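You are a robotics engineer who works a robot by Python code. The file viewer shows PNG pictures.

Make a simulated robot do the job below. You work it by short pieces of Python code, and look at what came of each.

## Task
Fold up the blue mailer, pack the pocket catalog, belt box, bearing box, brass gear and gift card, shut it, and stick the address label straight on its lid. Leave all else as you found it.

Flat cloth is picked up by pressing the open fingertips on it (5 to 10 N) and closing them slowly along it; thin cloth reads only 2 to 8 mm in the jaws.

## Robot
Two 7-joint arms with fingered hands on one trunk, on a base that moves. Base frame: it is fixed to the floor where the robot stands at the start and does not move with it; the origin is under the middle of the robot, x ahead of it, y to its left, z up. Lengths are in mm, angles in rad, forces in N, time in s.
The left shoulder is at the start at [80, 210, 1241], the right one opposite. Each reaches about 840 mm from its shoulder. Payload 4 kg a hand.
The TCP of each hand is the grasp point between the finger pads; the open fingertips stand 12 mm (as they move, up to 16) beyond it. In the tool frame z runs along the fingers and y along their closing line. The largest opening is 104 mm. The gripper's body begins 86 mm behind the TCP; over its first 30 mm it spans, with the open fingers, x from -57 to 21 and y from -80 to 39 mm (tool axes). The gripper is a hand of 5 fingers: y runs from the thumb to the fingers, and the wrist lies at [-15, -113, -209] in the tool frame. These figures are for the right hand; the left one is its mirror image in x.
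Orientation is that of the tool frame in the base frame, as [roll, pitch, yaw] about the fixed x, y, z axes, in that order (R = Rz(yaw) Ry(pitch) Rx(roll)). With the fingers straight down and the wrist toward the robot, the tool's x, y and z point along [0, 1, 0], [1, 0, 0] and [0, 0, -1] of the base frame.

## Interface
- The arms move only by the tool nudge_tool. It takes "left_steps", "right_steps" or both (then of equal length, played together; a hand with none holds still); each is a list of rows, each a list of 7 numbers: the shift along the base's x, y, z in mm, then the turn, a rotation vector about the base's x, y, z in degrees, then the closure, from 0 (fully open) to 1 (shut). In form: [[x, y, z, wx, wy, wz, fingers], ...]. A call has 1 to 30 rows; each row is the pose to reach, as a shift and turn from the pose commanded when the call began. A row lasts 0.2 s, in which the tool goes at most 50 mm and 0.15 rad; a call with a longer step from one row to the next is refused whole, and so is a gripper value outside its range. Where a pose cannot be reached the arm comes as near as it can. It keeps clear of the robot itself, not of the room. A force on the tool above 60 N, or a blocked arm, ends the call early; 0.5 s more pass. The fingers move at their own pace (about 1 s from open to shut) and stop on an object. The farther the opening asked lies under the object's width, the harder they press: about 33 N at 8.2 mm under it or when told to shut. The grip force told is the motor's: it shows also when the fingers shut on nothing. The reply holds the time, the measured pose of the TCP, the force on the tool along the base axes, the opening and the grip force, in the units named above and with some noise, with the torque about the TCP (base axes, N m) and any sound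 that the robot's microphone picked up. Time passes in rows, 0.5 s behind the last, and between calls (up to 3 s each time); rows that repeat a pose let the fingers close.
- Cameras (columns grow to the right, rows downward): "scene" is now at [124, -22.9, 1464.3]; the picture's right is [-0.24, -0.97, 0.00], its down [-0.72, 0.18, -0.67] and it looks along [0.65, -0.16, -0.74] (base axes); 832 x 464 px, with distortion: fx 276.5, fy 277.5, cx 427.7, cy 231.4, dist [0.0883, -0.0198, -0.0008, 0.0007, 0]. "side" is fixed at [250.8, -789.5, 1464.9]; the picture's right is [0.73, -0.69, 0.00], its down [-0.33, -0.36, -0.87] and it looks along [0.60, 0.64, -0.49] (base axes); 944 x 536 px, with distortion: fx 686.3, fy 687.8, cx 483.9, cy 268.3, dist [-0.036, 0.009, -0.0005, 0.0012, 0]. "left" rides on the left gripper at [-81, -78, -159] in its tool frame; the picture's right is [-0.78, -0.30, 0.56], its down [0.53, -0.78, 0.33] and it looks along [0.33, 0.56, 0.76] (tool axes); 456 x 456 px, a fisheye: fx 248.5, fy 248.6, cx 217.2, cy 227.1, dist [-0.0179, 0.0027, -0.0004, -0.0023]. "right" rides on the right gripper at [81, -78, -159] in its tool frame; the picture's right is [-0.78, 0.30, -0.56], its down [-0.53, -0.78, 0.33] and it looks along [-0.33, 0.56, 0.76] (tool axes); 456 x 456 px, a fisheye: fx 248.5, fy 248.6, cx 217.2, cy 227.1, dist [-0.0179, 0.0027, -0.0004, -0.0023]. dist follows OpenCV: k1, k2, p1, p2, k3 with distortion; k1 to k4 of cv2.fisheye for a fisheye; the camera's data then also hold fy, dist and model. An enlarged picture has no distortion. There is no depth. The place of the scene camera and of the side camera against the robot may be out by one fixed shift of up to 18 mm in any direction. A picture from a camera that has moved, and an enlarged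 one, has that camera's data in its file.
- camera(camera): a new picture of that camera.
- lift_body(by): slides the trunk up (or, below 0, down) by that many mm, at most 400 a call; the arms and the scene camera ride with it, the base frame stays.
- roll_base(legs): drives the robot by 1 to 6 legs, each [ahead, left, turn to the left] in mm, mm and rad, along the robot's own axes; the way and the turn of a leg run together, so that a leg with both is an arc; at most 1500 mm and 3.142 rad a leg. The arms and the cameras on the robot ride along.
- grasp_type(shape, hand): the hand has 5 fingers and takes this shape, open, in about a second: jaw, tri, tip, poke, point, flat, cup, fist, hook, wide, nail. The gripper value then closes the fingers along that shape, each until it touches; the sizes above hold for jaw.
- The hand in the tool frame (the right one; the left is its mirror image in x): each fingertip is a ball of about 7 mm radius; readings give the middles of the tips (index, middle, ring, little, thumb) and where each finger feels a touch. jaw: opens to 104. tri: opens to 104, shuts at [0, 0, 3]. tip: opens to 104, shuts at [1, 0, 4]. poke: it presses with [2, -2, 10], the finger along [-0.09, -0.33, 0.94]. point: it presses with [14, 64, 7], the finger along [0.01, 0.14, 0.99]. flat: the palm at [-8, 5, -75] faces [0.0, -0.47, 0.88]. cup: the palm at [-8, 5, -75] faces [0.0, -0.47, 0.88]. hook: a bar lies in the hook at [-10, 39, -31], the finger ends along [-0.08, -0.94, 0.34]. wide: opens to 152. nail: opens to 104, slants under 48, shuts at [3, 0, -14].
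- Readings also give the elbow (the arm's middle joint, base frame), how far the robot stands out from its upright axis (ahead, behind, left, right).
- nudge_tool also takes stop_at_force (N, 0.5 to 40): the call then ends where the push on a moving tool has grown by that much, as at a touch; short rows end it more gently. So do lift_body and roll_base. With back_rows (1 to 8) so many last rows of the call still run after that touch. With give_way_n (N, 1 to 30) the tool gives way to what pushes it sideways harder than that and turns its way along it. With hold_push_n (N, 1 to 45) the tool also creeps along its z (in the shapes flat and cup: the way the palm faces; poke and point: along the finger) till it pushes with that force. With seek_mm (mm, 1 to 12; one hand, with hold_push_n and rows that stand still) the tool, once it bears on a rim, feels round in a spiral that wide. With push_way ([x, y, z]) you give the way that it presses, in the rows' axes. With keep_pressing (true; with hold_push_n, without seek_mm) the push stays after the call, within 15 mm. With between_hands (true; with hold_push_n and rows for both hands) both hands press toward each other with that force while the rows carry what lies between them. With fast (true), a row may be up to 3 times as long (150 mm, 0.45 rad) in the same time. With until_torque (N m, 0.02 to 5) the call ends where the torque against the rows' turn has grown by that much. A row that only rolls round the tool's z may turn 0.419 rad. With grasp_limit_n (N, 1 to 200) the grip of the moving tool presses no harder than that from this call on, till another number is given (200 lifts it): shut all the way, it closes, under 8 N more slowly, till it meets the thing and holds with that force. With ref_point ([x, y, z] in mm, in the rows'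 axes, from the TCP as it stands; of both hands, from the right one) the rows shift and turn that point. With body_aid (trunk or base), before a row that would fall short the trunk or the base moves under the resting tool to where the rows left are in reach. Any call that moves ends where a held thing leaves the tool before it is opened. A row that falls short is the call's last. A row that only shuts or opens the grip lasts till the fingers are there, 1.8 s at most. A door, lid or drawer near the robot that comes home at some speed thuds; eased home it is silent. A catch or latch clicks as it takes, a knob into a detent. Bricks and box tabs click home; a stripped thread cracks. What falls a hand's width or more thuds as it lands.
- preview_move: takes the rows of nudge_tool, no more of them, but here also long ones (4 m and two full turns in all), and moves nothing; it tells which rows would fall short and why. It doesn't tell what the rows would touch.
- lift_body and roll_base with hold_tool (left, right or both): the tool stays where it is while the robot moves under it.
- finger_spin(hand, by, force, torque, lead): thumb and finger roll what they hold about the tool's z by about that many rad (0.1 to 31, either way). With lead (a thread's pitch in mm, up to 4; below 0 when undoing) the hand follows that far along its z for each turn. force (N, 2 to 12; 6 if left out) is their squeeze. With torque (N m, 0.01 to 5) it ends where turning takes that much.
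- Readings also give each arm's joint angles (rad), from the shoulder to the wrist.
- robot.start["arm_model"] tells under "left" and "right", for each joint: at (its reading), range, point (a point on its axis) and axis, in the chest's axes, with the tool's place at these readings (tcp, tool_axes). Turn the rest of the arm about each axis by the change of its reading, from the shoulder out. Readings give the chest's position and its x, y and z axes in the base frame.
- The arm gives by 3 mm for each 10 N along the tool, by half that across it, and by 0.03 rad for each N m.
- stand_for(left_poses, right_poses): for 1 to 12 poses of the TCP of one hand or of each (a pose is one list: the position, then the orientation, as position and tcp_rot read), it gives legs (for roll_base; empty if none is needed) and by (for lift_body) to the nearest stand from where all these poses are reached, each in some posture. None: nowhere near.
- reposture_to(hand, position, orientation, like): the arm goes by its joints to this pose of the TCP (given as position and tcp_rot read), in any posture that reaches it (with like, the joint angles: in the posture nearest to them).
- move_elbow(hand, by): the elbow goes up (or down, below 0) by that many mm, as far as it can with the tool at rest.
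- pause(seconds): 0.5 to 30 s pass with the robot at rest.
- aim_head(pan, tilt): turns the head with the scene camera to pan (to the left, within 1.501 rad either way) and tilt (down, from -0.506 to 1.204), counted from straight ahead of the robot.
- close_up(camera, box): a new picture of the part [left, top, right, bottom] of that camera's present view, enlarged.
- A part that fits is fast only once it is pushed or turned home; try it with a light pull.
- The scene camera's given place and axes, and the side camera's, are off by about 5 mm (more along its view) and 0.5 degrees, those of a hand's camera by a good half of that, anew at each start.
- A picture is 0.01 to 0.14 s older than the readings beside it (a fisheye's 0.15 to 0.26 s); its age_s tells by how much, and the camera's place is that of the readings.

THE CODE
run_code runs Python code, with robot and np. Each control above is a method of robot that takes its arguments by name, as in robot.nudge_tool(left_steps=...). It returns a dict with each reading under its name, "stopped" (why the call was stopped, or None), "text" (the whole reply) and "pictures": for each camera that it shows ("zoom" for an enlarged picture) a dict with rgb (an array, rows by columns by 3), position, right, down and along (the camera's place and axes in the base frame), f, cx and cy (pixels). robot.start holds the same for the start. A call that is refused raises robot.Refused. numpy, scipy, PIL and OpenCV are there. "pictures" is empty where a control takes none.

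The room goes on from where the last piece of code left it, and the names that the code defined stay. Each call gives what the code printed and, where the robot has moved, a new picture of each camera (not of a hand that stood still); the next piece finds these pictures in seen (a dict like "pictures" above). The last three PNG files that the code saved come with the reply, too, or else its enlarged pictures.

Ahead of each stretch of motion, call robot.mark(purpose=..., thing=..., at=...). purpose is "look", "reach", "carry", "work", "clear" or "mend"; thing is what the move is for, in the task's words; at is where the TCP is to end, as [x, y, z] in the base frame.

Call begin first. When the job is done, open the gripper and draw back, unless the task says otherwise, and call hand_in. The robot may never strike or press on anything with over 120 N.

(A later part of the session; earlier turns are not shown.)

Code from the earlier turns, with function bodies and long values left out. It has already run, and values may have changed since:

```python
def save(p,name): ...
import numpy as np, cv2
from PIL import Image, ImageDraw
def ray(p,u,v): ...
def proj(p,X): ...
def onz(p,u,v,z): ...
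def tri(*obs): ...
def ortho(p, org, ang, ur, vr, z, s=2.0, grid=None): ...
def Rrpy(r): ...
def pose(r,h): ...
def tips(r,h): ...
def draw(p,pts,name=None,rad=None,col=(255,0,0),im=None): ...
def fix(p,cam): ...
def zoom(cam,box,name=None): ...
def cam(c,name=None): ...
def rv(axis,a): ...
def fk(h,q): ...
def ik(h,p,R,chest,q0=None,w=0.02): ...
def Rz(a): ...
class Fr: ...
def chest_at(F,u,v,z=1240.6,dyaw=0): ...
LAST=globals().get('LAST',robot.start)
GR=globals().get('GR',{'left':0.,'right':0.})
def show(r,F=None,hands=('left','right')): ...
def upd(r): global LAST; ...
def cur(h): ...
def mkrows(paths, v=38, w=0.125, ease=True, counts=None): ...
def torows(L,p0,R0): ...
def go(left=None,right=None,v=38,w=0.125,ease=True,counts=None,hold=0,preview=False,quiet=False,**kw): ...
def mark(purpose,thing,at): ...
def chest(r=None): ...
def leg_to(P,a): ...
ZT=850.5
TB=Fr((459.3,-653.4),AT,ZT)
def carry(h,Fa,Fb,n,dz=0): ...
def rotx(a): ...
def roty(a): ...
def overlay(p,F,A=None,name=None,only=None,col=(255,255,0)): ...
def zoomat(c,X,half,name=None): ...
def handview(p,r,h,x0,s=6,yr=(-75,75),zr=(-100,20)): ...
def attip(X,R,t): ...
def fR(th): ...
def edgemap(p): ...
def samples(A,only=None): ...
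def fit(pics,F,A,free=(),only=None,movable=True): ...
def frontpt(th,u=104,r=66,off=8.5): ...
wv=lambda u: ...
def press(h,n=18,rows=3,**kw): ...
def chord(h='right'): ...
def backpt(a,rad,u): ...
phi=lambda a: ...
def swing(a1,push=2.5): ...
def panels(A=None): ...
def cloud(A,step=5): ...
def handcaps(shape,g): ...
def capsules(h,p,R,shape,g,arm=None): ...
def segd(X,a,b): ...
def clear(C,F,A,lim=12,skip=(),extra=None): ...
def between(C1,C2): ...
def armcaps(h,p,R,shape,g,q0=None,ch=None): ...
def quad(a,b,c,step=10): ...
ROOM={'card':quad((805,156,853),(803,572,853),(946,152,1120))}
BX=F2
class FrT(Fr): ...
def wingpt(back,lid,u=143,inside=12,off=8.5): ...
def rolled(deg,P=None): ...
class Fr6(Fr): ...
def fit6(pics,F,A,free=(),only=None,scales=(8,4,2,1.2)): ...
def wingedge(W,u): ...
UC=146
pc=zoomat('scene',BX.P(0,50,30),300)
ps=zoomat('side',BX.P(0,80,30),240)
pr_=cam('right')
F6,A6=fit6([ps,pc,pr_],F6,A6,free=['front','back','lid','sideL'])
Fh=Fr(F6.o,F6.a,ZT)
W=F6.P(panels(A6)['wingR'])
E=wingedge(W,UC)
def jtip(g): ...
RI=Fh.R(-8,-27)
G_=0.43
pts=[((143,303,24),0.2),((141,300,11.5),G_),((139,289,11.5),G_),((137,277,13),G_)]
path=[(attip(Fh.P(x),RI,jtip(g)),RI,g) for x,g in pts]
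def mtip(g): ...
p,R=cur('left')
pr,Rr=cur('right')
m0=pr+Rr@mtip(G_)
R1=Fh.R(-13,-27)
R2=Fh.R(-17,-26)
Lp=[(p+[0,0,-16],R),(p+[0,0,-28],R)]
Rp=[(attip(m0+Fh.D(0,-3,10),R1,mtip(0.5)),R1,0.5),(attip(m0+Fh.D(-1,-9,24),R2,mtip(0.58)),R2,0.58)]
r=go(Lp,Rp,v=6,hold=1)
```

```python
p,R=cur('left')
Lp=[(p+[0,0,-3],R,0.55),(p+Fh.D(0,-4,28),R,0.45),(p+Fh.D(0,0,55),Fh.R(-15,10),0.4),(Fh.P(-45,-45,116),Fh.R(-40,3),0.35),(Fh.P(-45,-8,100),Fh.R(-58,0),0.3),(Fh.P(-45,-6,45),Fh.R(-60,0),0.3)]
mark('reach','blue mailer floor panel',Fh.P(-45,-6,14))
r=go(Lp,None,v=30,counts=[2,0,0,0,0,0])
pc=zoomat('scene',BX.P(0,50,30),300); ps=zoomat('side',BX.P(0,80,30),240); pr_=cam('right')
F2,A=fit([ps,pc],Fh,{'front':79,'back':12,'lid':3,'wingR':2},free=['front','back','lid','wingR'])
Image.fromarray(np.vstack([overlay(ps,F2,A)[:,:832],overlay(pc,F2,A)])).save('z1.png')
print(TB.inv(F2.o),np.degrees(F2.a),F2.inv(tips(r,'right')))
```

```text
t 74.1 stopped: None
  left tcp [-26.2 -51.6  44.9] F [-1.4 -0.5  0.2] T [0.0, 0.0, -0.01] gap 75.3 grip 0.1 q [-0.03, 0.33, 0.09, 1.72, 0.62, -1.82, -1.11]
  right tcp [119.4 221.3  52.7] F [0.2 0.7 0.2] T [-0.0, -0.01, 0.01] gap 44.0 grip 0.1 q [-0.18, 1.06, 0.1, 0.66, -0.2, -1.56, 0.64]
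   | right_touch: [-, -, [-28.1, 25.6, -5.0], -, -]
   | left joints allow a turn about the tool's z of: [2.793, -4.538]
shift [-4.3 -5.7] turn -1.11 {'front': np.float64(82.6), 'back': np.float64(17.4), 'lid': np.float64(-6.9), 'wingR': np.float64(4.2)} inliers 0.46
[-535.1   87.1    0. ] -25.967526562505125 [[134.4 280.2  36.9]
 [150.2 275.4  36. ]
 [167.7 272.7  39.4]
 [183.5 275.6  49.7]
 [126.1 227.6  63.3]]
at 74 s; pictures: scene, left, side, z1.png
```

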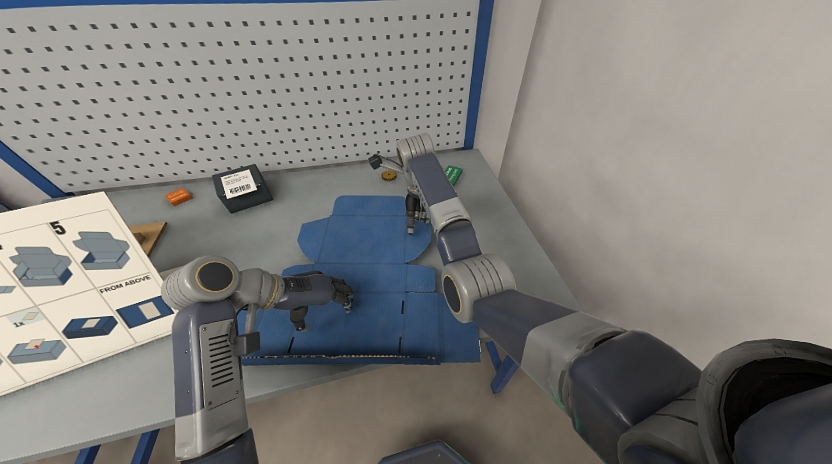

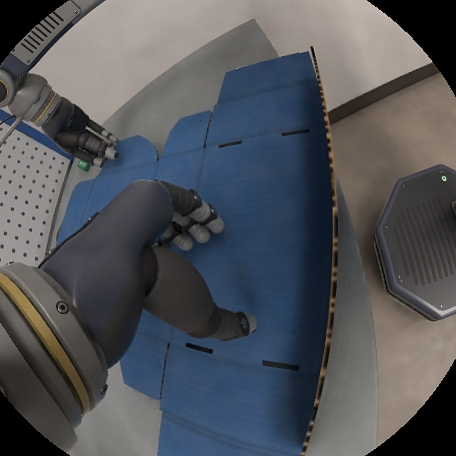

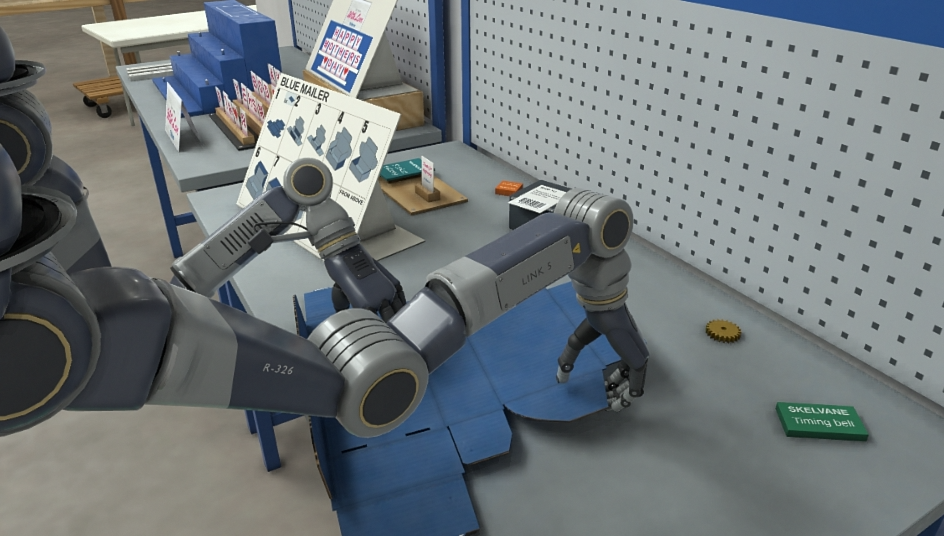

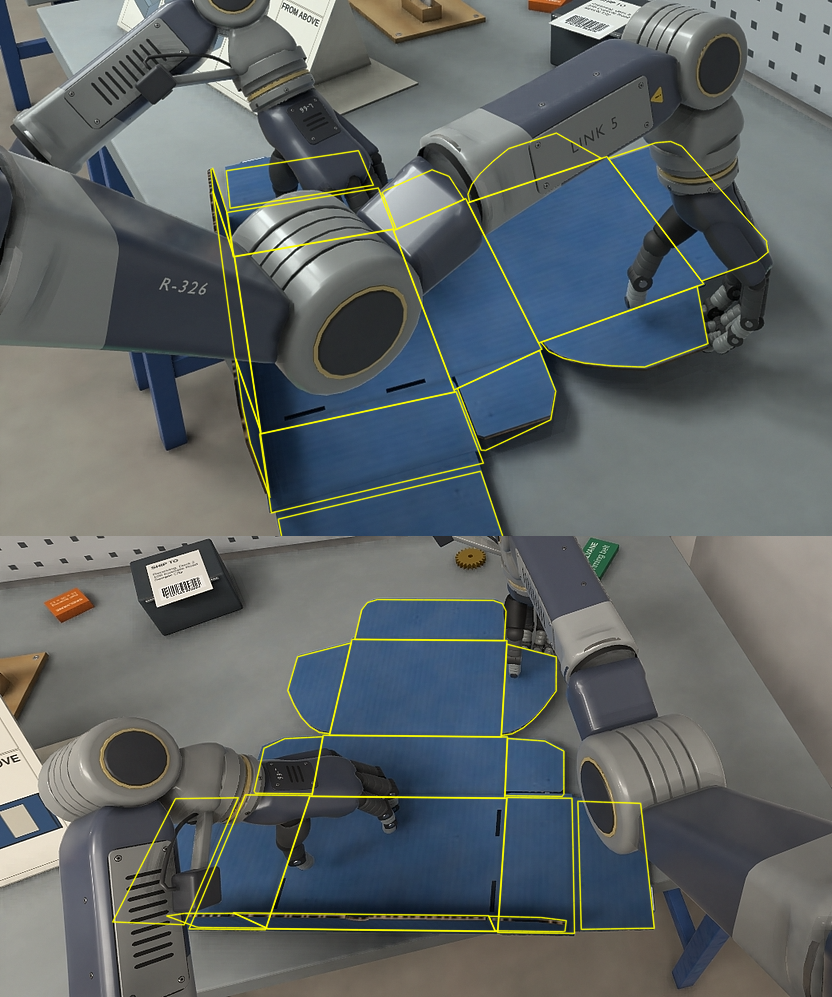

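```python
BX=F2
pr,Rr=cur('right')
Lp=[(BX.P(-42,-8,22),BX.R(-60,0),0.3),(BX.P(-42,-8,14),),(BX.P(-42,-8,9),),(BX.P(-42,-8,8),)]
Rp=[(pr+BX.D(0,-1.5,0),Rr),(pr+BX.D(0,-4,0),),(pr+BX.D(0,-8,0.5),),(pr+BX.D(0,-11,2),)]
r=go(Lp,Rp,v=[12,5,4,4],ease=False,quiet=True)
r=press('left',20,rows=2); show(r)
pc=zoomat('scene',BX.P(0,50,30),300); ps=zoomat('side',BX.P(0,80,30),240)
BX,A=fit([ps,pc],BX,A,free=['front','back','lid','wingR','backR'])
print(BX.inv(tips(r,'right'))); z=zoom('right',[170,170,310,340],'z2.png')
```

```text
t 76.8 stopped: None
  left tcp [-40.4  -7.6  14.3] F [-0.6 -0.8 17.8] T [-0.02, -0.01, -0.01] gap 68.0 grip 0.9 q [-0.02, 0.26, 0.09, 1.68, 0.62, -1.74, -1.19]
  right tcp [133.4 243.6  55.5] F [ 1.2  3.4 -0.6] T [-0.01, -0.02, 0.0] gap 43.7 grip 0.0 q [-0.19, 1.02, 0.1, 0.75, -0.2, -1.61, 0.64]
   | left_mean force: [-0.53, 0.31, 17.35]
   | left_still pressing with: 20
   | left_touch: [[-10.5, 45.0, 11.1], [7.9, 42.3, 12.5], -, -, [-3.6, -46.1, 11.3]]
   | right_mean force: [1.97, -1.71, -0.74]
   | right_touch: [[7.9, 31.2, -10.2], -, -, -, -]
   | left joints allow a turn about the tool's z of: [2.793, -4.538]
shift [-1.4 -3.1] turn -0.44 {'front': np.float64(87.6), 'back': np.float64(9.9), 'lid': np.float64(6.8), 'wingR': np.float64(6.1), 'backR': np.float64(-0.0)} inliers 0.5
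[[133.2 272.9  38.6]
 [149.6 268.4  38.8]
 [165.5 265.4  42.6]
 [182.9 268.8  52.6]
 [125.8 220.4  66.1]]
at 77 s; pictures: scene, right, left, side, z2.png
```

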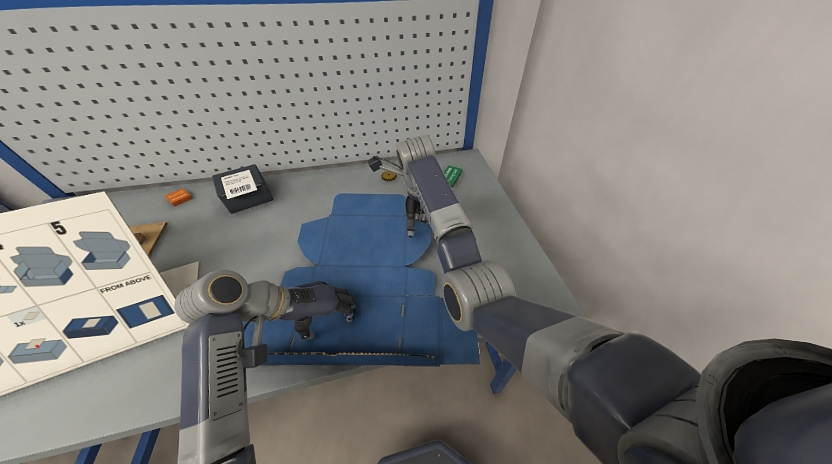

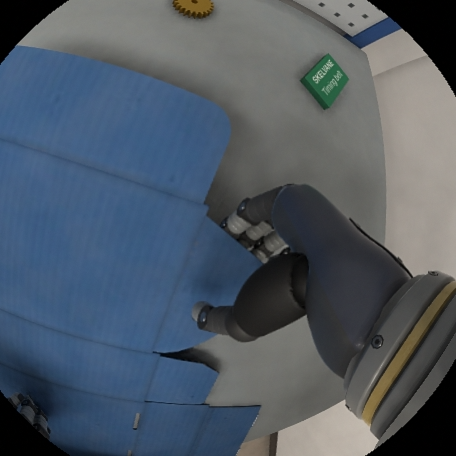

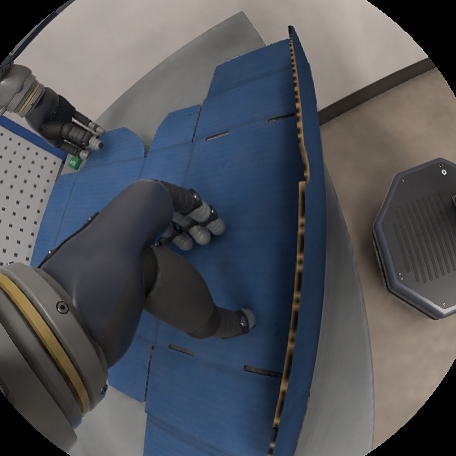

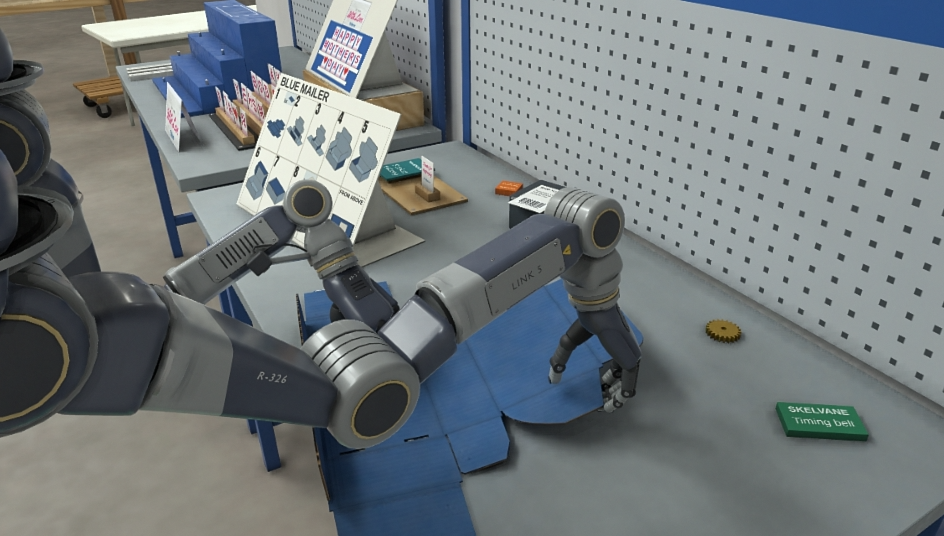

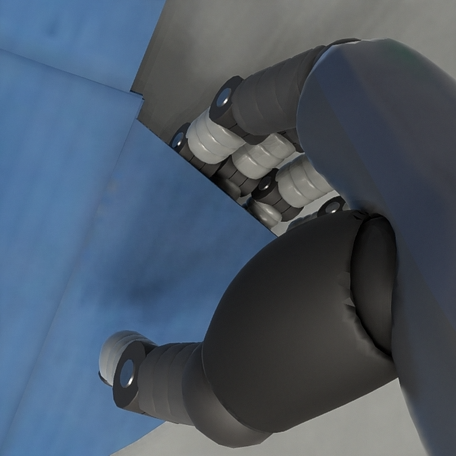

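```python
G_=0.58; IJ=np.array(LAST['right_fingertips'][0]); print(IJ); IJ=np.array([6,29.5,3.8])
A['front']=80
def wpose(b,l,dep,off,ph,yaw,u):
    R=BX.R(yaw,ph); return attip(BX.P(wingpt(b,l,u,dep,off)),R,IJ),R
st=[(15,10,14.5,11,-25,-13,135),(21,14,15,8.5,-22,-8,137),(28,18,17,7,-17,-3,139),(36,22,19,6,-10,1,140),(48,23,20,6,-3,3,140),(60,23,21,6,4,4,140),(74,23,22,6,10,4,140)]
q=None
CL,_=armcaps('left',*cur('left'),'jaw',0.3)
for s in st:
    p,R=wpose(*s); C,q=armcaps('right',p,R,'jaw',G_,q); AA={'front':80,'back':s[0],'lid':s[1],'wingR':9}
    print(s[0],np.round(q,2).tolist(),clear(C,BX,AA,8),between(C,CL),{k:v for k,v in clear(CL,BX,AA,25).items() if 'back' in k or 'lid' in k or 'wing' in k})
path=[wpose(*s) for s in st[:4]]
mark('work','blue mailer lid and back wall',wpose(*st[-1])[0])
r=go(None,path,v=14)
pc=zoomat('scene',BX.P(0,50,60),300); ps=zoomat('side',BX.P(0,80,60),240)
F2,A=fit([ps,pc],BX,{'front':80,'back':35,'lid':22,'wingR':9},free=['back','lid','wingR']); overlay(ps,F2,A,'z1.png'); zoom('right',[150,150,330,360],'z2.png');
```

```text
[ 6.3 29.4  4.6]
15 [-0.28, 1.03, 0.28, 0.83, -0.36, -1.65, 0.53] {'indextip/wingR': 4, 'index/wingR': 2, 'middletip/wingR': 5, 'middle/wingR': 4, 'ringtip/wingR': 4, 'ring/wingR': 5, 'littletip/wingR': -1} (196, 'thumbtip', 'little') {}
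21 [-0.48, 1.06, 0.66, 1.01, -0.68, -1.65, 0.28] {'indextip/wingR': 3, 'index/wingR': 2, 'middletip/wingR': 5, 'middle/wingR': 4, 'ringtip/wingR': 4, 'ring/wingR': 6, 'littletip/wingR': 4} (165, 'elbow', 'camera') {}
28 [-0.72, 1.14, 1.01, 1.24, -0.95, -1.55, 0.02] {'indextip/wingR': 2, 'index/wingR': 2, 'middletip/wingR': 4, 'middle/wingR': 5, 'ringtip/wingR': 4, 'littletip/wingR': 7} (121, 'elbow', 'camera') {}
36 [-0.93, 1.19, 1.19, 1.49, -1.06, -1.43, -0.17] {'indextip/wingR': 1, 'index/wingR': 3, 'middletip/wingR': 4, 'middle/wingR': 6, 'ringtip/wingR': 6} (107, 'elbow', 'upperarm') {}
48 [-1.13, 1.21, 1.27, 1.73, -1.08, -1.34, -0.27] {'indextip/wingR': 1, 'index/wingR': 5, 'middletip/wingR': 5, 'ringtip/wingR': 7} (59, 'elbow', 'upperarm') {}
60 [-1.32, 1.12, 1.28, 1.94, -1.03, -1.29, -0.27] {'indextip/wingR': 1, 'index/wingR': 6, 'middletip/wingR': 5} (40, 'elbow', 'upperarm') {'littletip/back': 25}
74 [-1.47, 0.79, 1.12, 2.12, -0.93, -1.44, -0.04] {'indextip/wingR': 1, 'index/wingR': 8, 'middletip/wingR': 5} (104, 'elbow', 'upperarm') {'littletip/back': 21, 'little/back': 21}
t 79.3 stopped: None
  left tcp [-38.9  -4.7  14.3] F [-0.3 -1.6 20.4] T [-0.13, 0.06, -0.01] gap 68.1 grip 1.0 q [-0.02, 0.26, 0.09, 1.68, 0.62, -1.74, -1.19]
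  right tcp [147.7 175.1 149.6] F [-0.3  2.6 -0.3] T [-0.03, -0.03, -0.01] gap 44.2 grip 0.1 q [-0.24, 0.78, -0.02, 1.5, -0.22, -1.86, 0.39]
   | left_still pressing with: 20
   | left_touch: [[-10.6, 45.5, 12.1], [7.6, 41.1, 11.9], -, -, [-3.4, -46.0, 10.8]]
   | right_touch: [[9.5, 32.2, -17.4], -, -, -, -]
   | right joints allow a turn about the tool's z of: [1.571, -2.443]
shift [-0.6  0.3] turn -0.13 {'back': np.float64(39.8), 'lid': np.float64(15.9), 'wingR': np.float64(6.4)} inliers 0.36
at 79 s; pictures: scene, right, side, z1.png, z2.png
```

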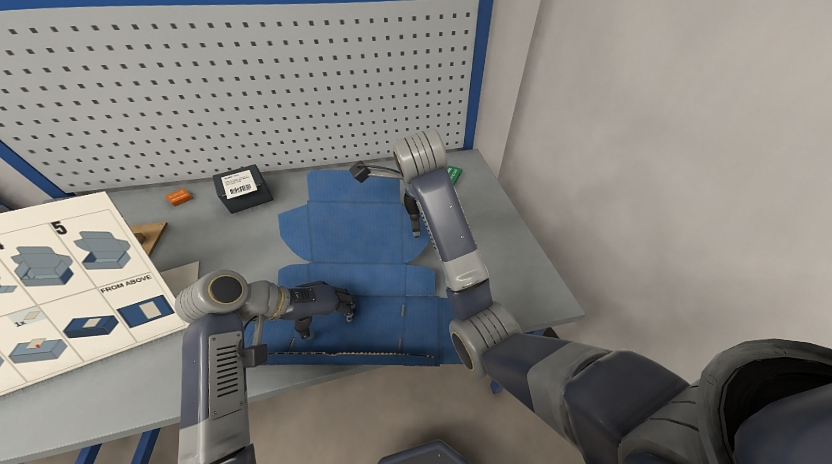

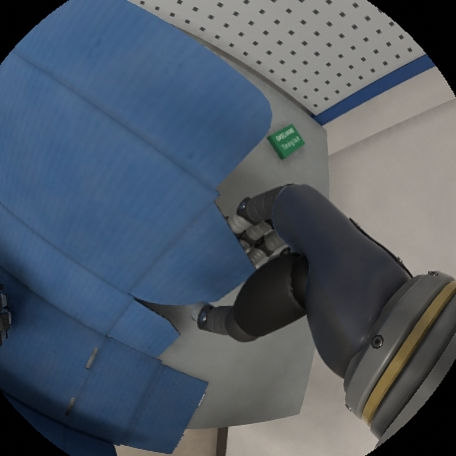

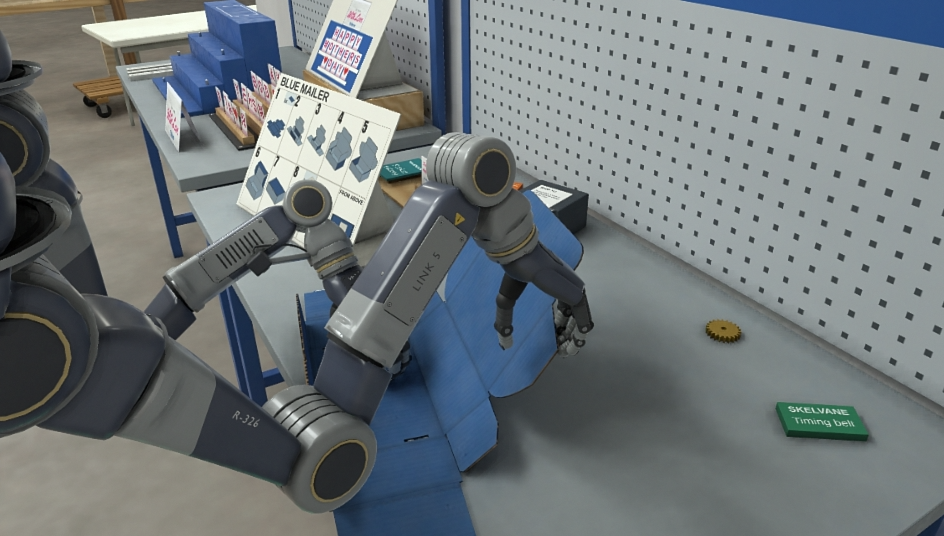

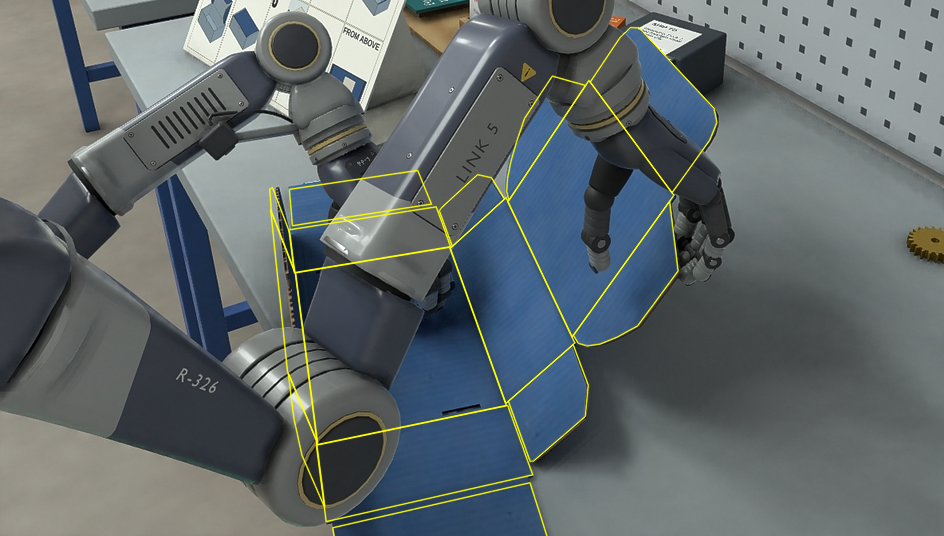

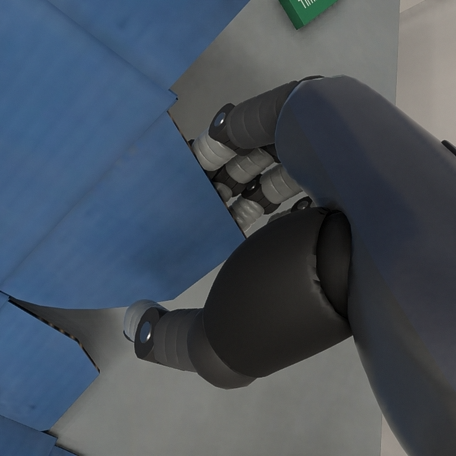

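```python
print('elbow',BX.inv(LAST['right_elbow']))
st=[(51,17,20,6,-3,3,140),(63,18,21,6,4,4,140),(78,18,22,6,10,4,140)]
path=[wpose(*s) for s in st]
r=go(None,path,v=18,quiet=True); show(r,hands=['right']); print('elbow',BX.inv(LAST['right_elbow']))
pc=zoomat('scene',BX.P(0,50,100),300); ps=zoomat('side',BX.P(0,60,100),240)
F2,A=fit([ps,pc],BX,{'front':85,'back':78,'lid':18,'wingR':7},free=['back','lid','wingR']); overlay(ps,F2,A,'z1.png')
if not r['stopped']:
    st=[(63,13,22,6,4,4,140),(50,6,22,6,-6,4,140),(40,-1,22,6,-17,3,140)]
    r=go(None,[wpose(*s) for s in st],v=20)
    pc=zoomat('scene',BX.P(0,50,60),300); ps=zoomat('side',BX.P(0,80,60),240)
    F2,A=fit([ps,pc],BX,{'front':85,'back':40,'lid':-1,'wingR':3},free=['back','lid','wingR']); overlay(ps,F2,A,'z2.png')
```

```text
elbow [272.5 -81.9 162.9]
t 82.1 stopped: None
  right tcp [147.2  58.2 186.5] F [1.  1.1 0.4] T [0.02, -0.02, -0.02] gap 44.1 grip 0.0 q [-0.39, 0.45, -0.22, 2.12, -0.48, -1.91, 0.48]
   | left_still pressing with: 20
   | left_touch: [[-9.7, 44.8, 12.3], [7.3, 40.8, 11.8], -, -, [-3.9, -45.5, 11.1]]
   | right_touch: [[6.6, 22.7, 3.1], -, -, -, -]
   | right joints allow a turn about the tool's z of: [3.142, -4.538]
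elbow [ 296.2 -166.6  111.1]
shift [0.7 2.1] turn 0.02 {'back': np.float64(82.5), 'lid': np.float64(10.9), 'wingR': np.float64(5.9)} inliers 0.38
t 84.4 stopped: None
  left tcp [-39.1  -4.6  14.3] F [ 1.1 -0.7 20.2] T [-0.09, 0.08, -0.01] gap 68.1 grip 1.0 q [-0.02, 0.26, 0.09, 1.68, 0.62, -1.74, -1.19]
  right tcp [147.3 201.4 129.3] F [0.2 0.2 0.8] T [0.0, 0.01, 0.01] gap 44.4 grip 0.2 q [-0.2, 0.87, 0.02, 1.28, -0.15, -1.82, 0.33]
   | left_still pressing with: 20
   | left_touch: [[-10.5, 44.4, 11.7], [8.0, 40.8, 12.6], -, -, [-4.5, -46.2, 11.1]]
   | right joints allow a turn about the tool's z of: [1.571, -1.92]
shift [-0.4 -0.1] turn -0.13 {'back': np.float64(42.5), 'lid': np.float64(3.7), 'wingR': np.float64(3.1)} inliers 0.4
at 84 s; pictures: scene, right, side, z1.png, z2.png
```

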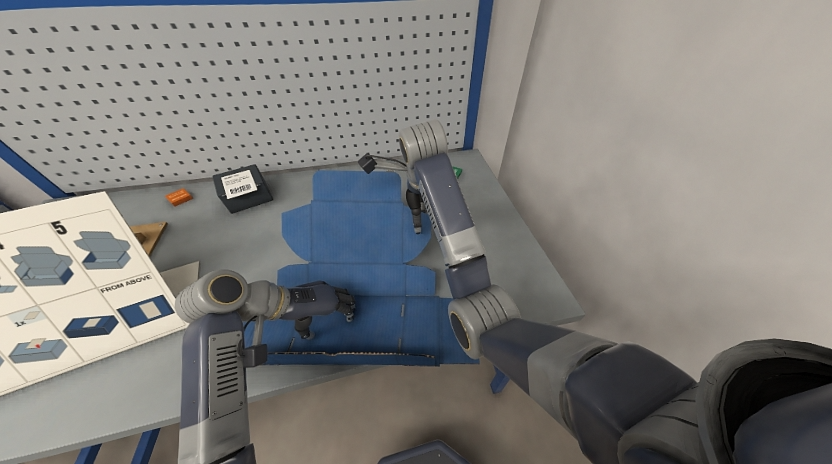

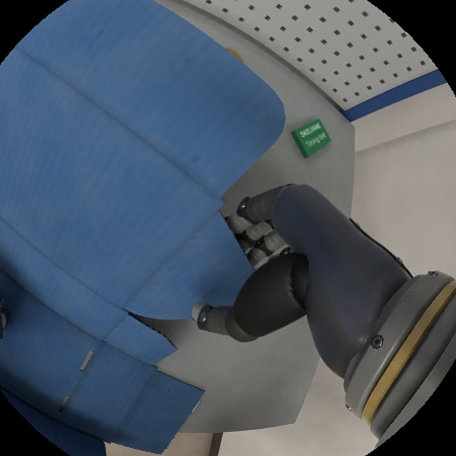

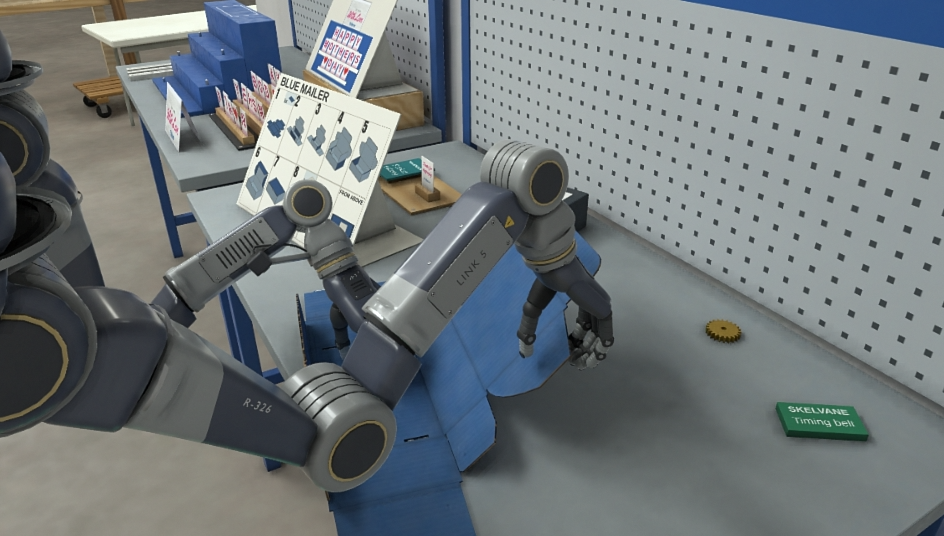

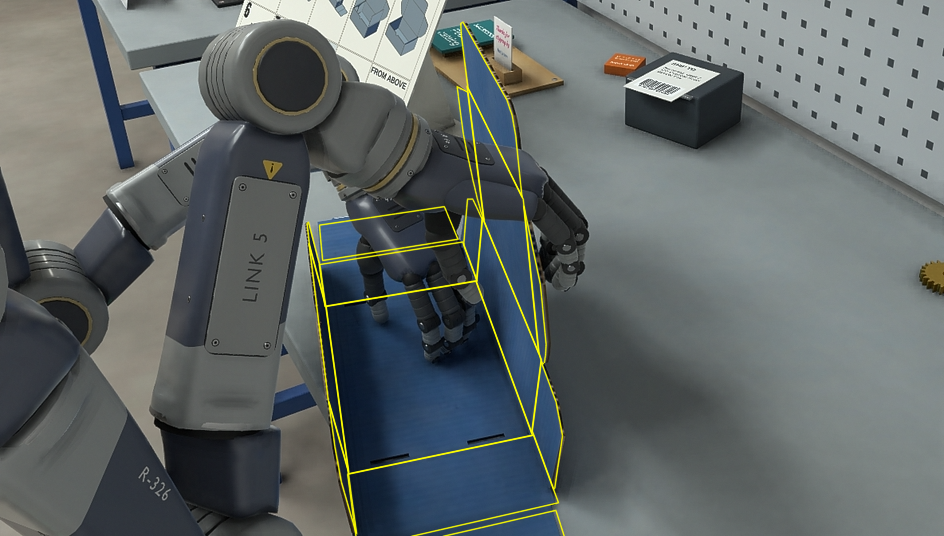

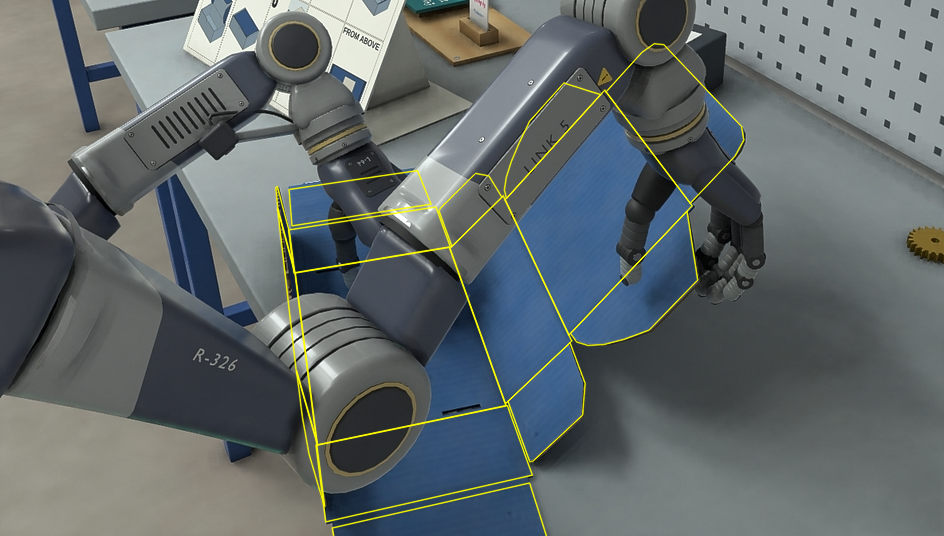

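```python
LHOLD=(BX.P(-232,5,14),BX.R(-12))
CL,ql=armcaps('left',*LHOLD,'jaw',0.1); print(np.round(ql,2).tolist(), TB.inv(LHOLD[0]))
st2=[(52,7,22,6,-6,4,140),(68,10,22,6,4,6,140),(84,11,22,6,12,10,141),(100,12,22,6,18,16,142),(115,12,23,6,22,22,143),(130,12,24,7,22,26,144)]
q=None
for s in st2:
    p,R=wpose(*s); C,q=armcaps('right',p,R,'jaw',G_,q); AA={'front':85,'back':s[0],'lid':s[1],'wingR':7}
    print(s[0],np.round(q,2).tolist(),clear(C,BX,AA,8),between(C,CL),{k:v for k,v in clear(CL,BX,AA,25,extra=ROOM).items() if 'table' not in k and 'innerL' not in k and 'sideL' not in k})
go(None,[wpose(*s) for s in st2],preview=True);
```

```text
[0.29, 0.32, 0.21, 1.61, 0.45, -1.53, -0.89] [-760.3  148.4   14. ]
52 [-0.73, 0.84, 0.65, 1.63, -0.63, -1.71, 0.02] {'indextip/wingR': 0, 'index/wingR': 1, 'middletip/wingR': 3, 'middle/wingR': 4, 'ringtip/wingR': 5, 'ring/wingR': 7, 'littletip/wingR': 7} (171, 'elbow', 'elbow') {}
68 [-1.15, 0.84, 0.97, 1.94, -0.81, -1.55, -0.13] {'indextip/wingR': 0, 'index/wingR': 4, 'middletip/wingR': 4, 'middle/wingR': 8, 'ringtip/wingR': 7} (103, 'elbow', 'upperarm') {}
84 [-1.38, 0.6, 0.98, 2.2, -0.73, -1.55, -0.03] {'indextip/wingR': 0, 'index/wingR': 6, 'middletip/wingR': 5} (151, 'elbow', 'elbow') {'indextip/backL': 23, 'index/backL': 22}
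100 [-1.3, 0.12, 0.62, 2.39, -0.57, -1.6, 0.34] {'indextip/wingR': 1, 'middletip/wingR': 7} (179, 'camera', 'upperarm') {'indextip/backL': 19, 'index/backL': 15}
115 [-1.16, -0.24, 0.25, 2.48, -0.62, -1.44, 0.63] {'indextip/wingR': 1, 'middletip/wingR': 7} (156, 'camera', 'upperarm') {'indextip/backL': 17, 'index/backL': 14}
130 [-1.08, -0.47, 0.01, 2.47, -0.75, -1.29, 0.82] {'indextip/wingR': 2} (149, 'camera', 'upperarm') {'camera/wingL': 14, 'indextip/backL': 16, 'index/backL': 15}
10 rows: every row is in reach
right fingertips at the last pose, as now bent (base frame): [[538.0, -249.0, 981.0], [538.0, -266.0, 981.0], [538.0, -282.0, 985.0], [534.0, -298.0, 997.0], [483.0, -255.0, 960.0]]
at 84 s; pictures: scene, side
```

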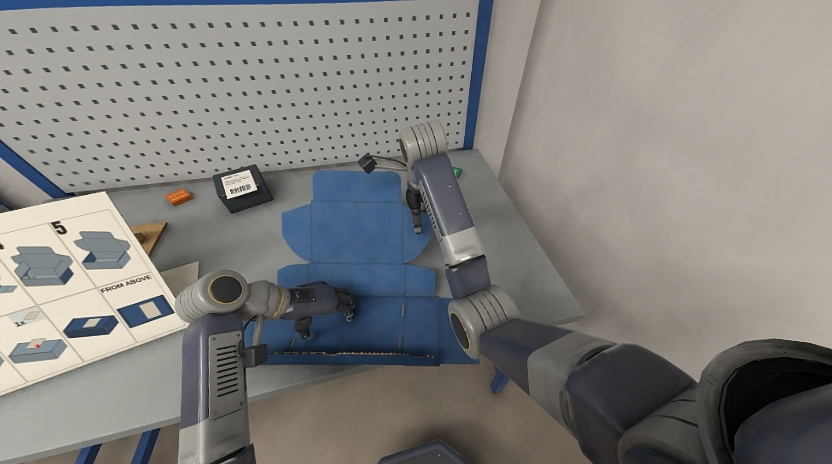

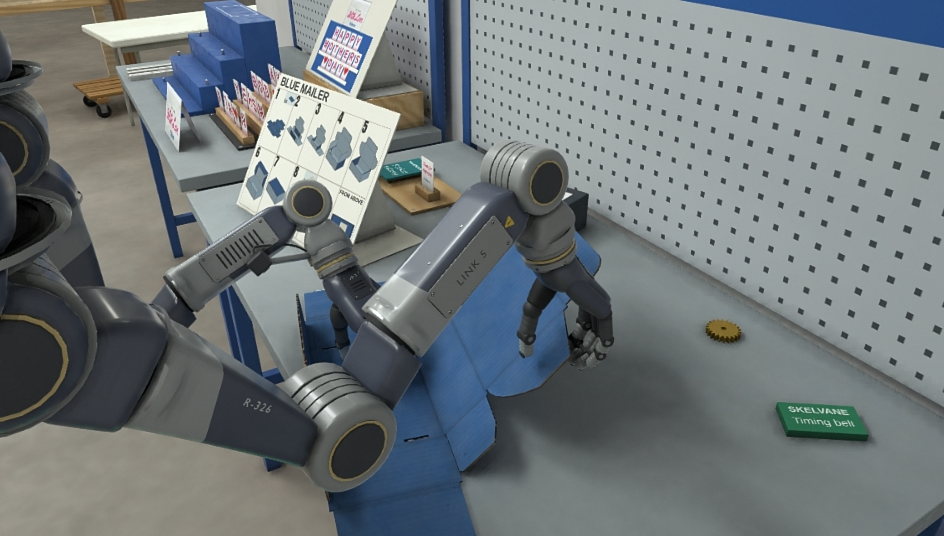

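```python
pl,Rl=cur('left')
mark('reach','blue mailer left flap',LHOLD[0])
r=go([(pl+[0,0,24],Rl,0.22),(BX.P(-150,3,42),BX.R(-38),0.15),(BX.P(-228,5,36),BX.R(-14),0.1),(BX.P(-232,5,20),LHOLD[1],0.1)],v=32,quiet=True)
r=press('left',24,rows=5); show(r)
pc=zoomat('scene',BX.P(0,50,60),300); ps=zoomat('side',BX.P(0,80,60),240)
F2,A=fit([ps,pc],BX,A,free=['back','lid','wingR']); overlay(pc,F2,A,'z2.png'); print(BX.inv(F2.o))
```

```text
t 88.4 stopped: None
  left tcp [-233.3    5.2   12.4] F [ 2.7 -5.5 25.8] T [0.59, 0.06, -0.17] gap 94.4 grip 0.0 q [0.23, 0.31, 0.3, 1.61, 0.47, -1.52, -0.93]
  right tcp [147.3 200.2 128.3] F [-0.4 -0.3  0.1] T [-0.03, -0.01, 0.0] gap 44.4 grip 0.1 q [-0.2, 0.87, 0.02, 1.28, -0.15, -1.81, 0.33]
   | left_mean force: [-3.8, -0.48, 20.54]
   | left_still pressing with: 24
   | left_touch: [-, [10.0, 54.0, 12.1], -, -, [0.4, -56.3, 7.9]]
   | right_mean force: [0.12, -0.2, 0.23]
   | left joints allow a turn about the tool's z of: [2.618, -4.014]
shift [-0.6 -0. ] turn -0.13 {'back': np.float64(42.6), 'lid': np.float64(3.3), 'wingR': np.float64(3.4)} inliers 0.5
[-0.6 -0.   0. ]
at 88 s; pictures: scene, left, side, z2.png
```

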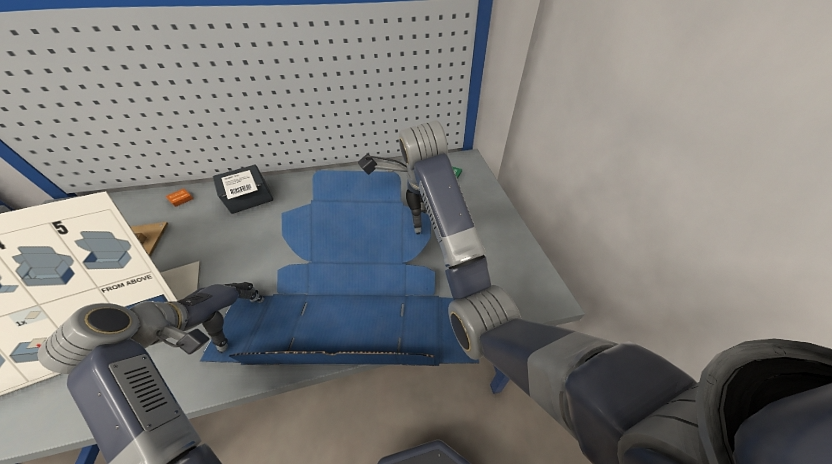

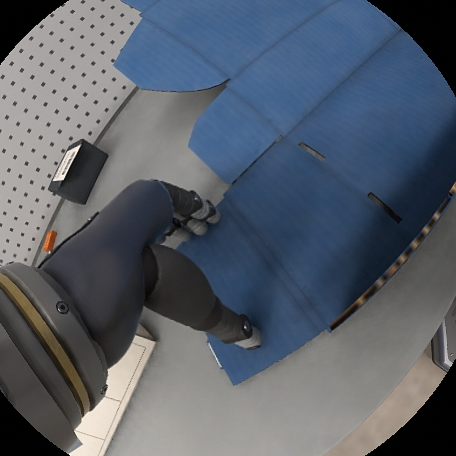

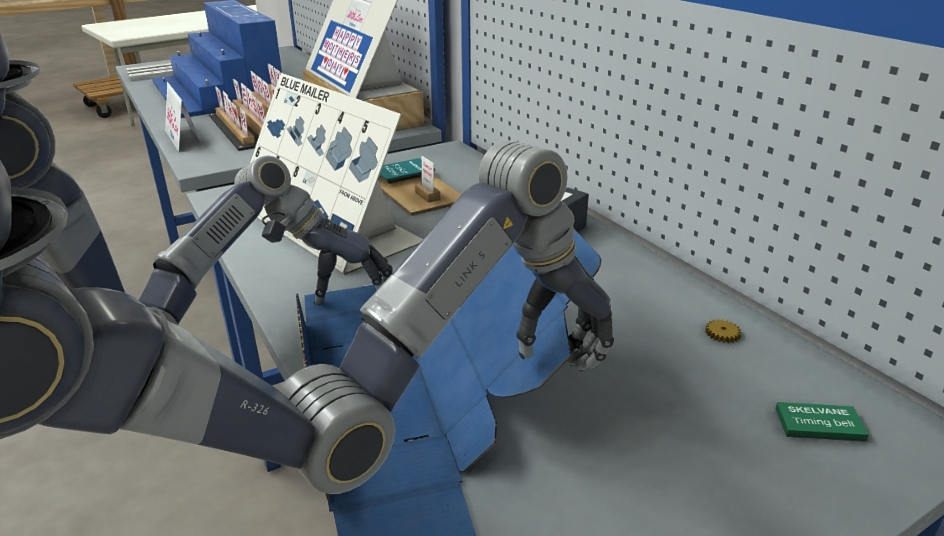

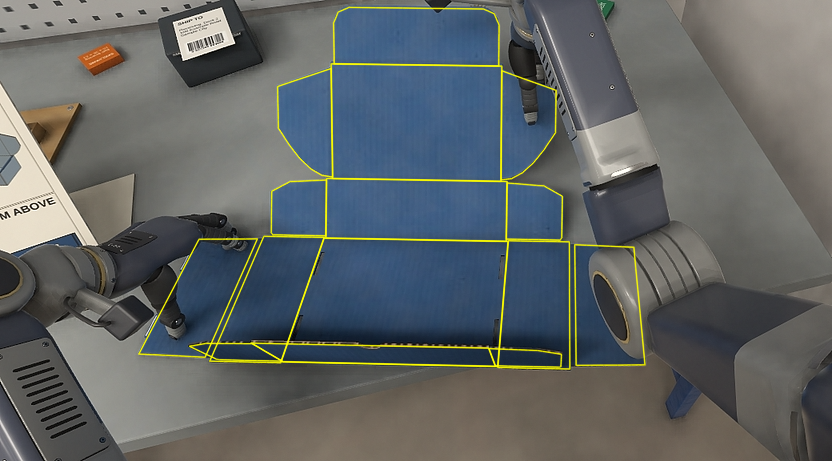

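```python
mark('work','blue mailer lid and back wall',wpose(*st2[-1])[0])
r=go(None,[wpose(*s) for s in st2[:5]],v=22)
pc=zoomat('scene',BX.P(0,0,80),300); ps=zoomat('side',BX.P(0,0,80),240); pl_=cam('left')
F2,A=fit([ps,pc,pl_],BX,{'front':86,'back':115,'lid':12,'wingR':6},free=['back','lid','wingR','front']); overlay(ps,F2,A,'z1.png');overlay(pl_,F2,A,'z2.png');
```

```text
t 92.3 stopped: None
  left tcp [-233.6    4.2   13.8] F [ 0.8 -5.3 23.7] T [0.47, 0.02, -0.22] gap 93.9 grip 0.1 q [0.23, 0.32, 0.3, 1.61, 0.46, -1.53, -0.93]
  right tcp [158.9 -39.5 155.8] F [ 0.3 -0.6  1.1] T [0.06, 0.03, -0.02] gap 44.4 grip 0.1 q [-0.48, -0.24, -0.36, 2.47, -0.66, -1.36, 0.5]
   | left_still pressing with: 24
   | left_touch: [-, [10.9, 56.0, 10.6], -, -, [-0.9, -57.2, 8.6]]
   | right_touch: [[9.2, 23.5, 5.3], -, -, -, -]
   | right joints allow a turn about the tool's z of: [0.698, -1.571]
shift [0.5 0.9] turn -0.26 {'back': np.float64(117.0), 'lid': np.float64(7.5), 'wingR': np.float64(5.0), 'front': np.float64(86.8)} inliers 0.36
at 92 s; pictures: scene, right, side, z1.png, z2.png
```

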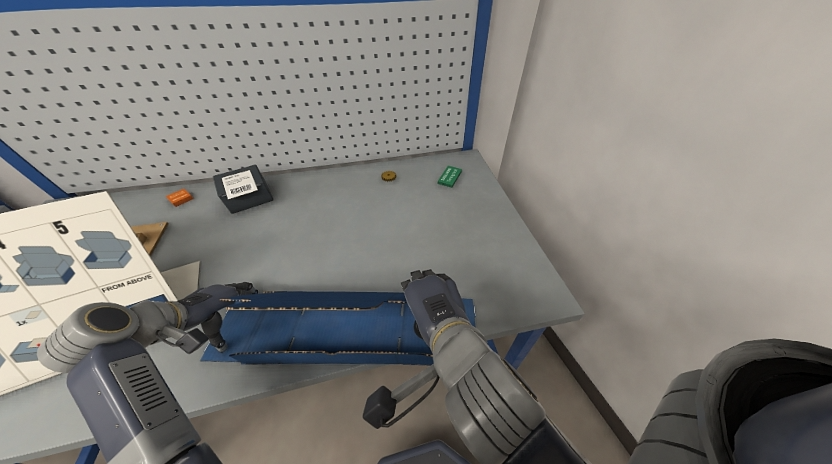

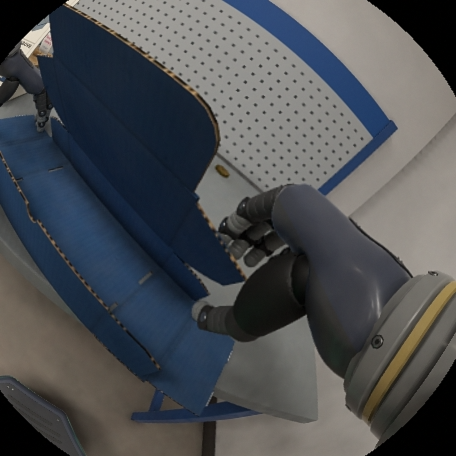

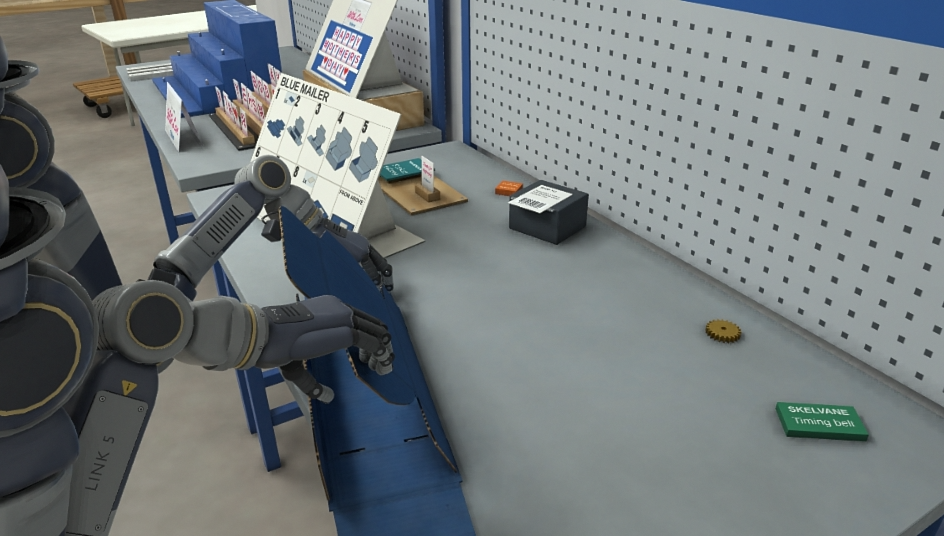

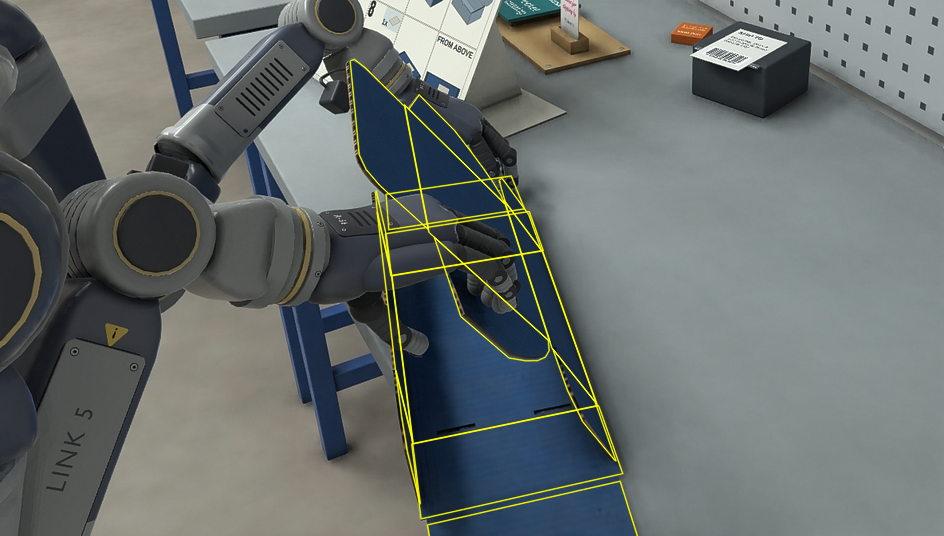

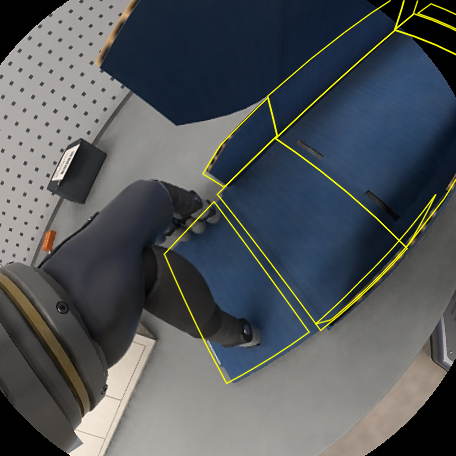

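```python
r=go(None,[wpose(127.5,9,24,7,22,26,144)],v=16,hold=1,quiet=True); show(r,hands=['right'])
pc=zoomat('scene',BX.P(0,0,80),300); ps=zoomat('side',BX.P(0,0,80),240); pl_=cam('left')
_,A1=fit([ps,pc,pl_],BX,{'front':87,'back':128,'lid':7.5,'wingR':5},free=['back','lid','wingR'])
r=go(None,[wpose(*s) for s in[(114,6,23,7,21,22,143),(99,4,22,7,17,16,142),(88,3,22,7,12,12,142),(80,2,20,7,10,10,142)]],v=24)
pc=zoomat('scene',BX.P(0,0,80),300); ps=zoomat('side',BX.P(0,30,100),240); pl_=cam('left')
BX,A=fit([ps,pc,pl_],BX,{'front':87,'back':88,'lid':3,'wingR':3},free=['back','lid','wingR','front']); overlay(ps,BX,A,'z1.png');overlay(pl_,BX,A,'z2.png');
```

```text
t 93.4 stopped: None
  right tcp [162.1 -67.9 133.6] F [0.9 0.4 0.5] T [0.03, 0.03, 0.0] gap 44.3 grip 0.0 q [-0.52, -0.46, -0.35, 2.49, -0.7, -1.15, 0.55]
   | left_still pressing with: 24
   | left_touch: [-, [9.7, 56.1, 11.7], -, -, [-0.7, -55.1, 9.2]]
   | right_touch: [[8.8, 24.0, 5.5], -, -, -, -]
   | right joints allow a turn about the tool's z of: [0.873, -0.175]
shift [-1.3  0.2] turn -0.12 {'back': np.float64(127.6), 'lid': np.float64(8.3), 'wingR': np.float64(5.9)} inliers 0.37
t 96.2 stopped: None
  left tcp [-233.4    6.4   12.2] F [ 1.3 -1.9 22.6] T [0.21, -0.01, -0.02] gap 94.7 grip 4.1 q [0.22, 0.32, 0.3, 1.61, 0.45, -1.53, -0.92]
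  right tcp [153.   85.8 187.2] F [-0.2 -0.9 -0.4] T [-0.0, -0.04, -0.01] gap 44.3 grip 0.2 q [-0.3, 0.46, -0.16, 2.09, -0.34, -1.81, 0.35]
   | left_still pressing with: 24
   | left_touch: [[-5.5, 50.8, 9.8], [10.2, 54.6, 10.0], -, -, [-0.4, -56.3, 8.4]]
   | right joints allow a turn about the tool's z of: [3.142, -4.189]
shift [0.  0.3] turn -0.08 {'back': np.float64(84.8), 'lid': np.float64(2.4), 'wingR': np.float64(2.1), 'front': np.float64(87.4)} inliers 0.37
at 96 s; pictures: scene, right, side, z1.png, z2.png
```

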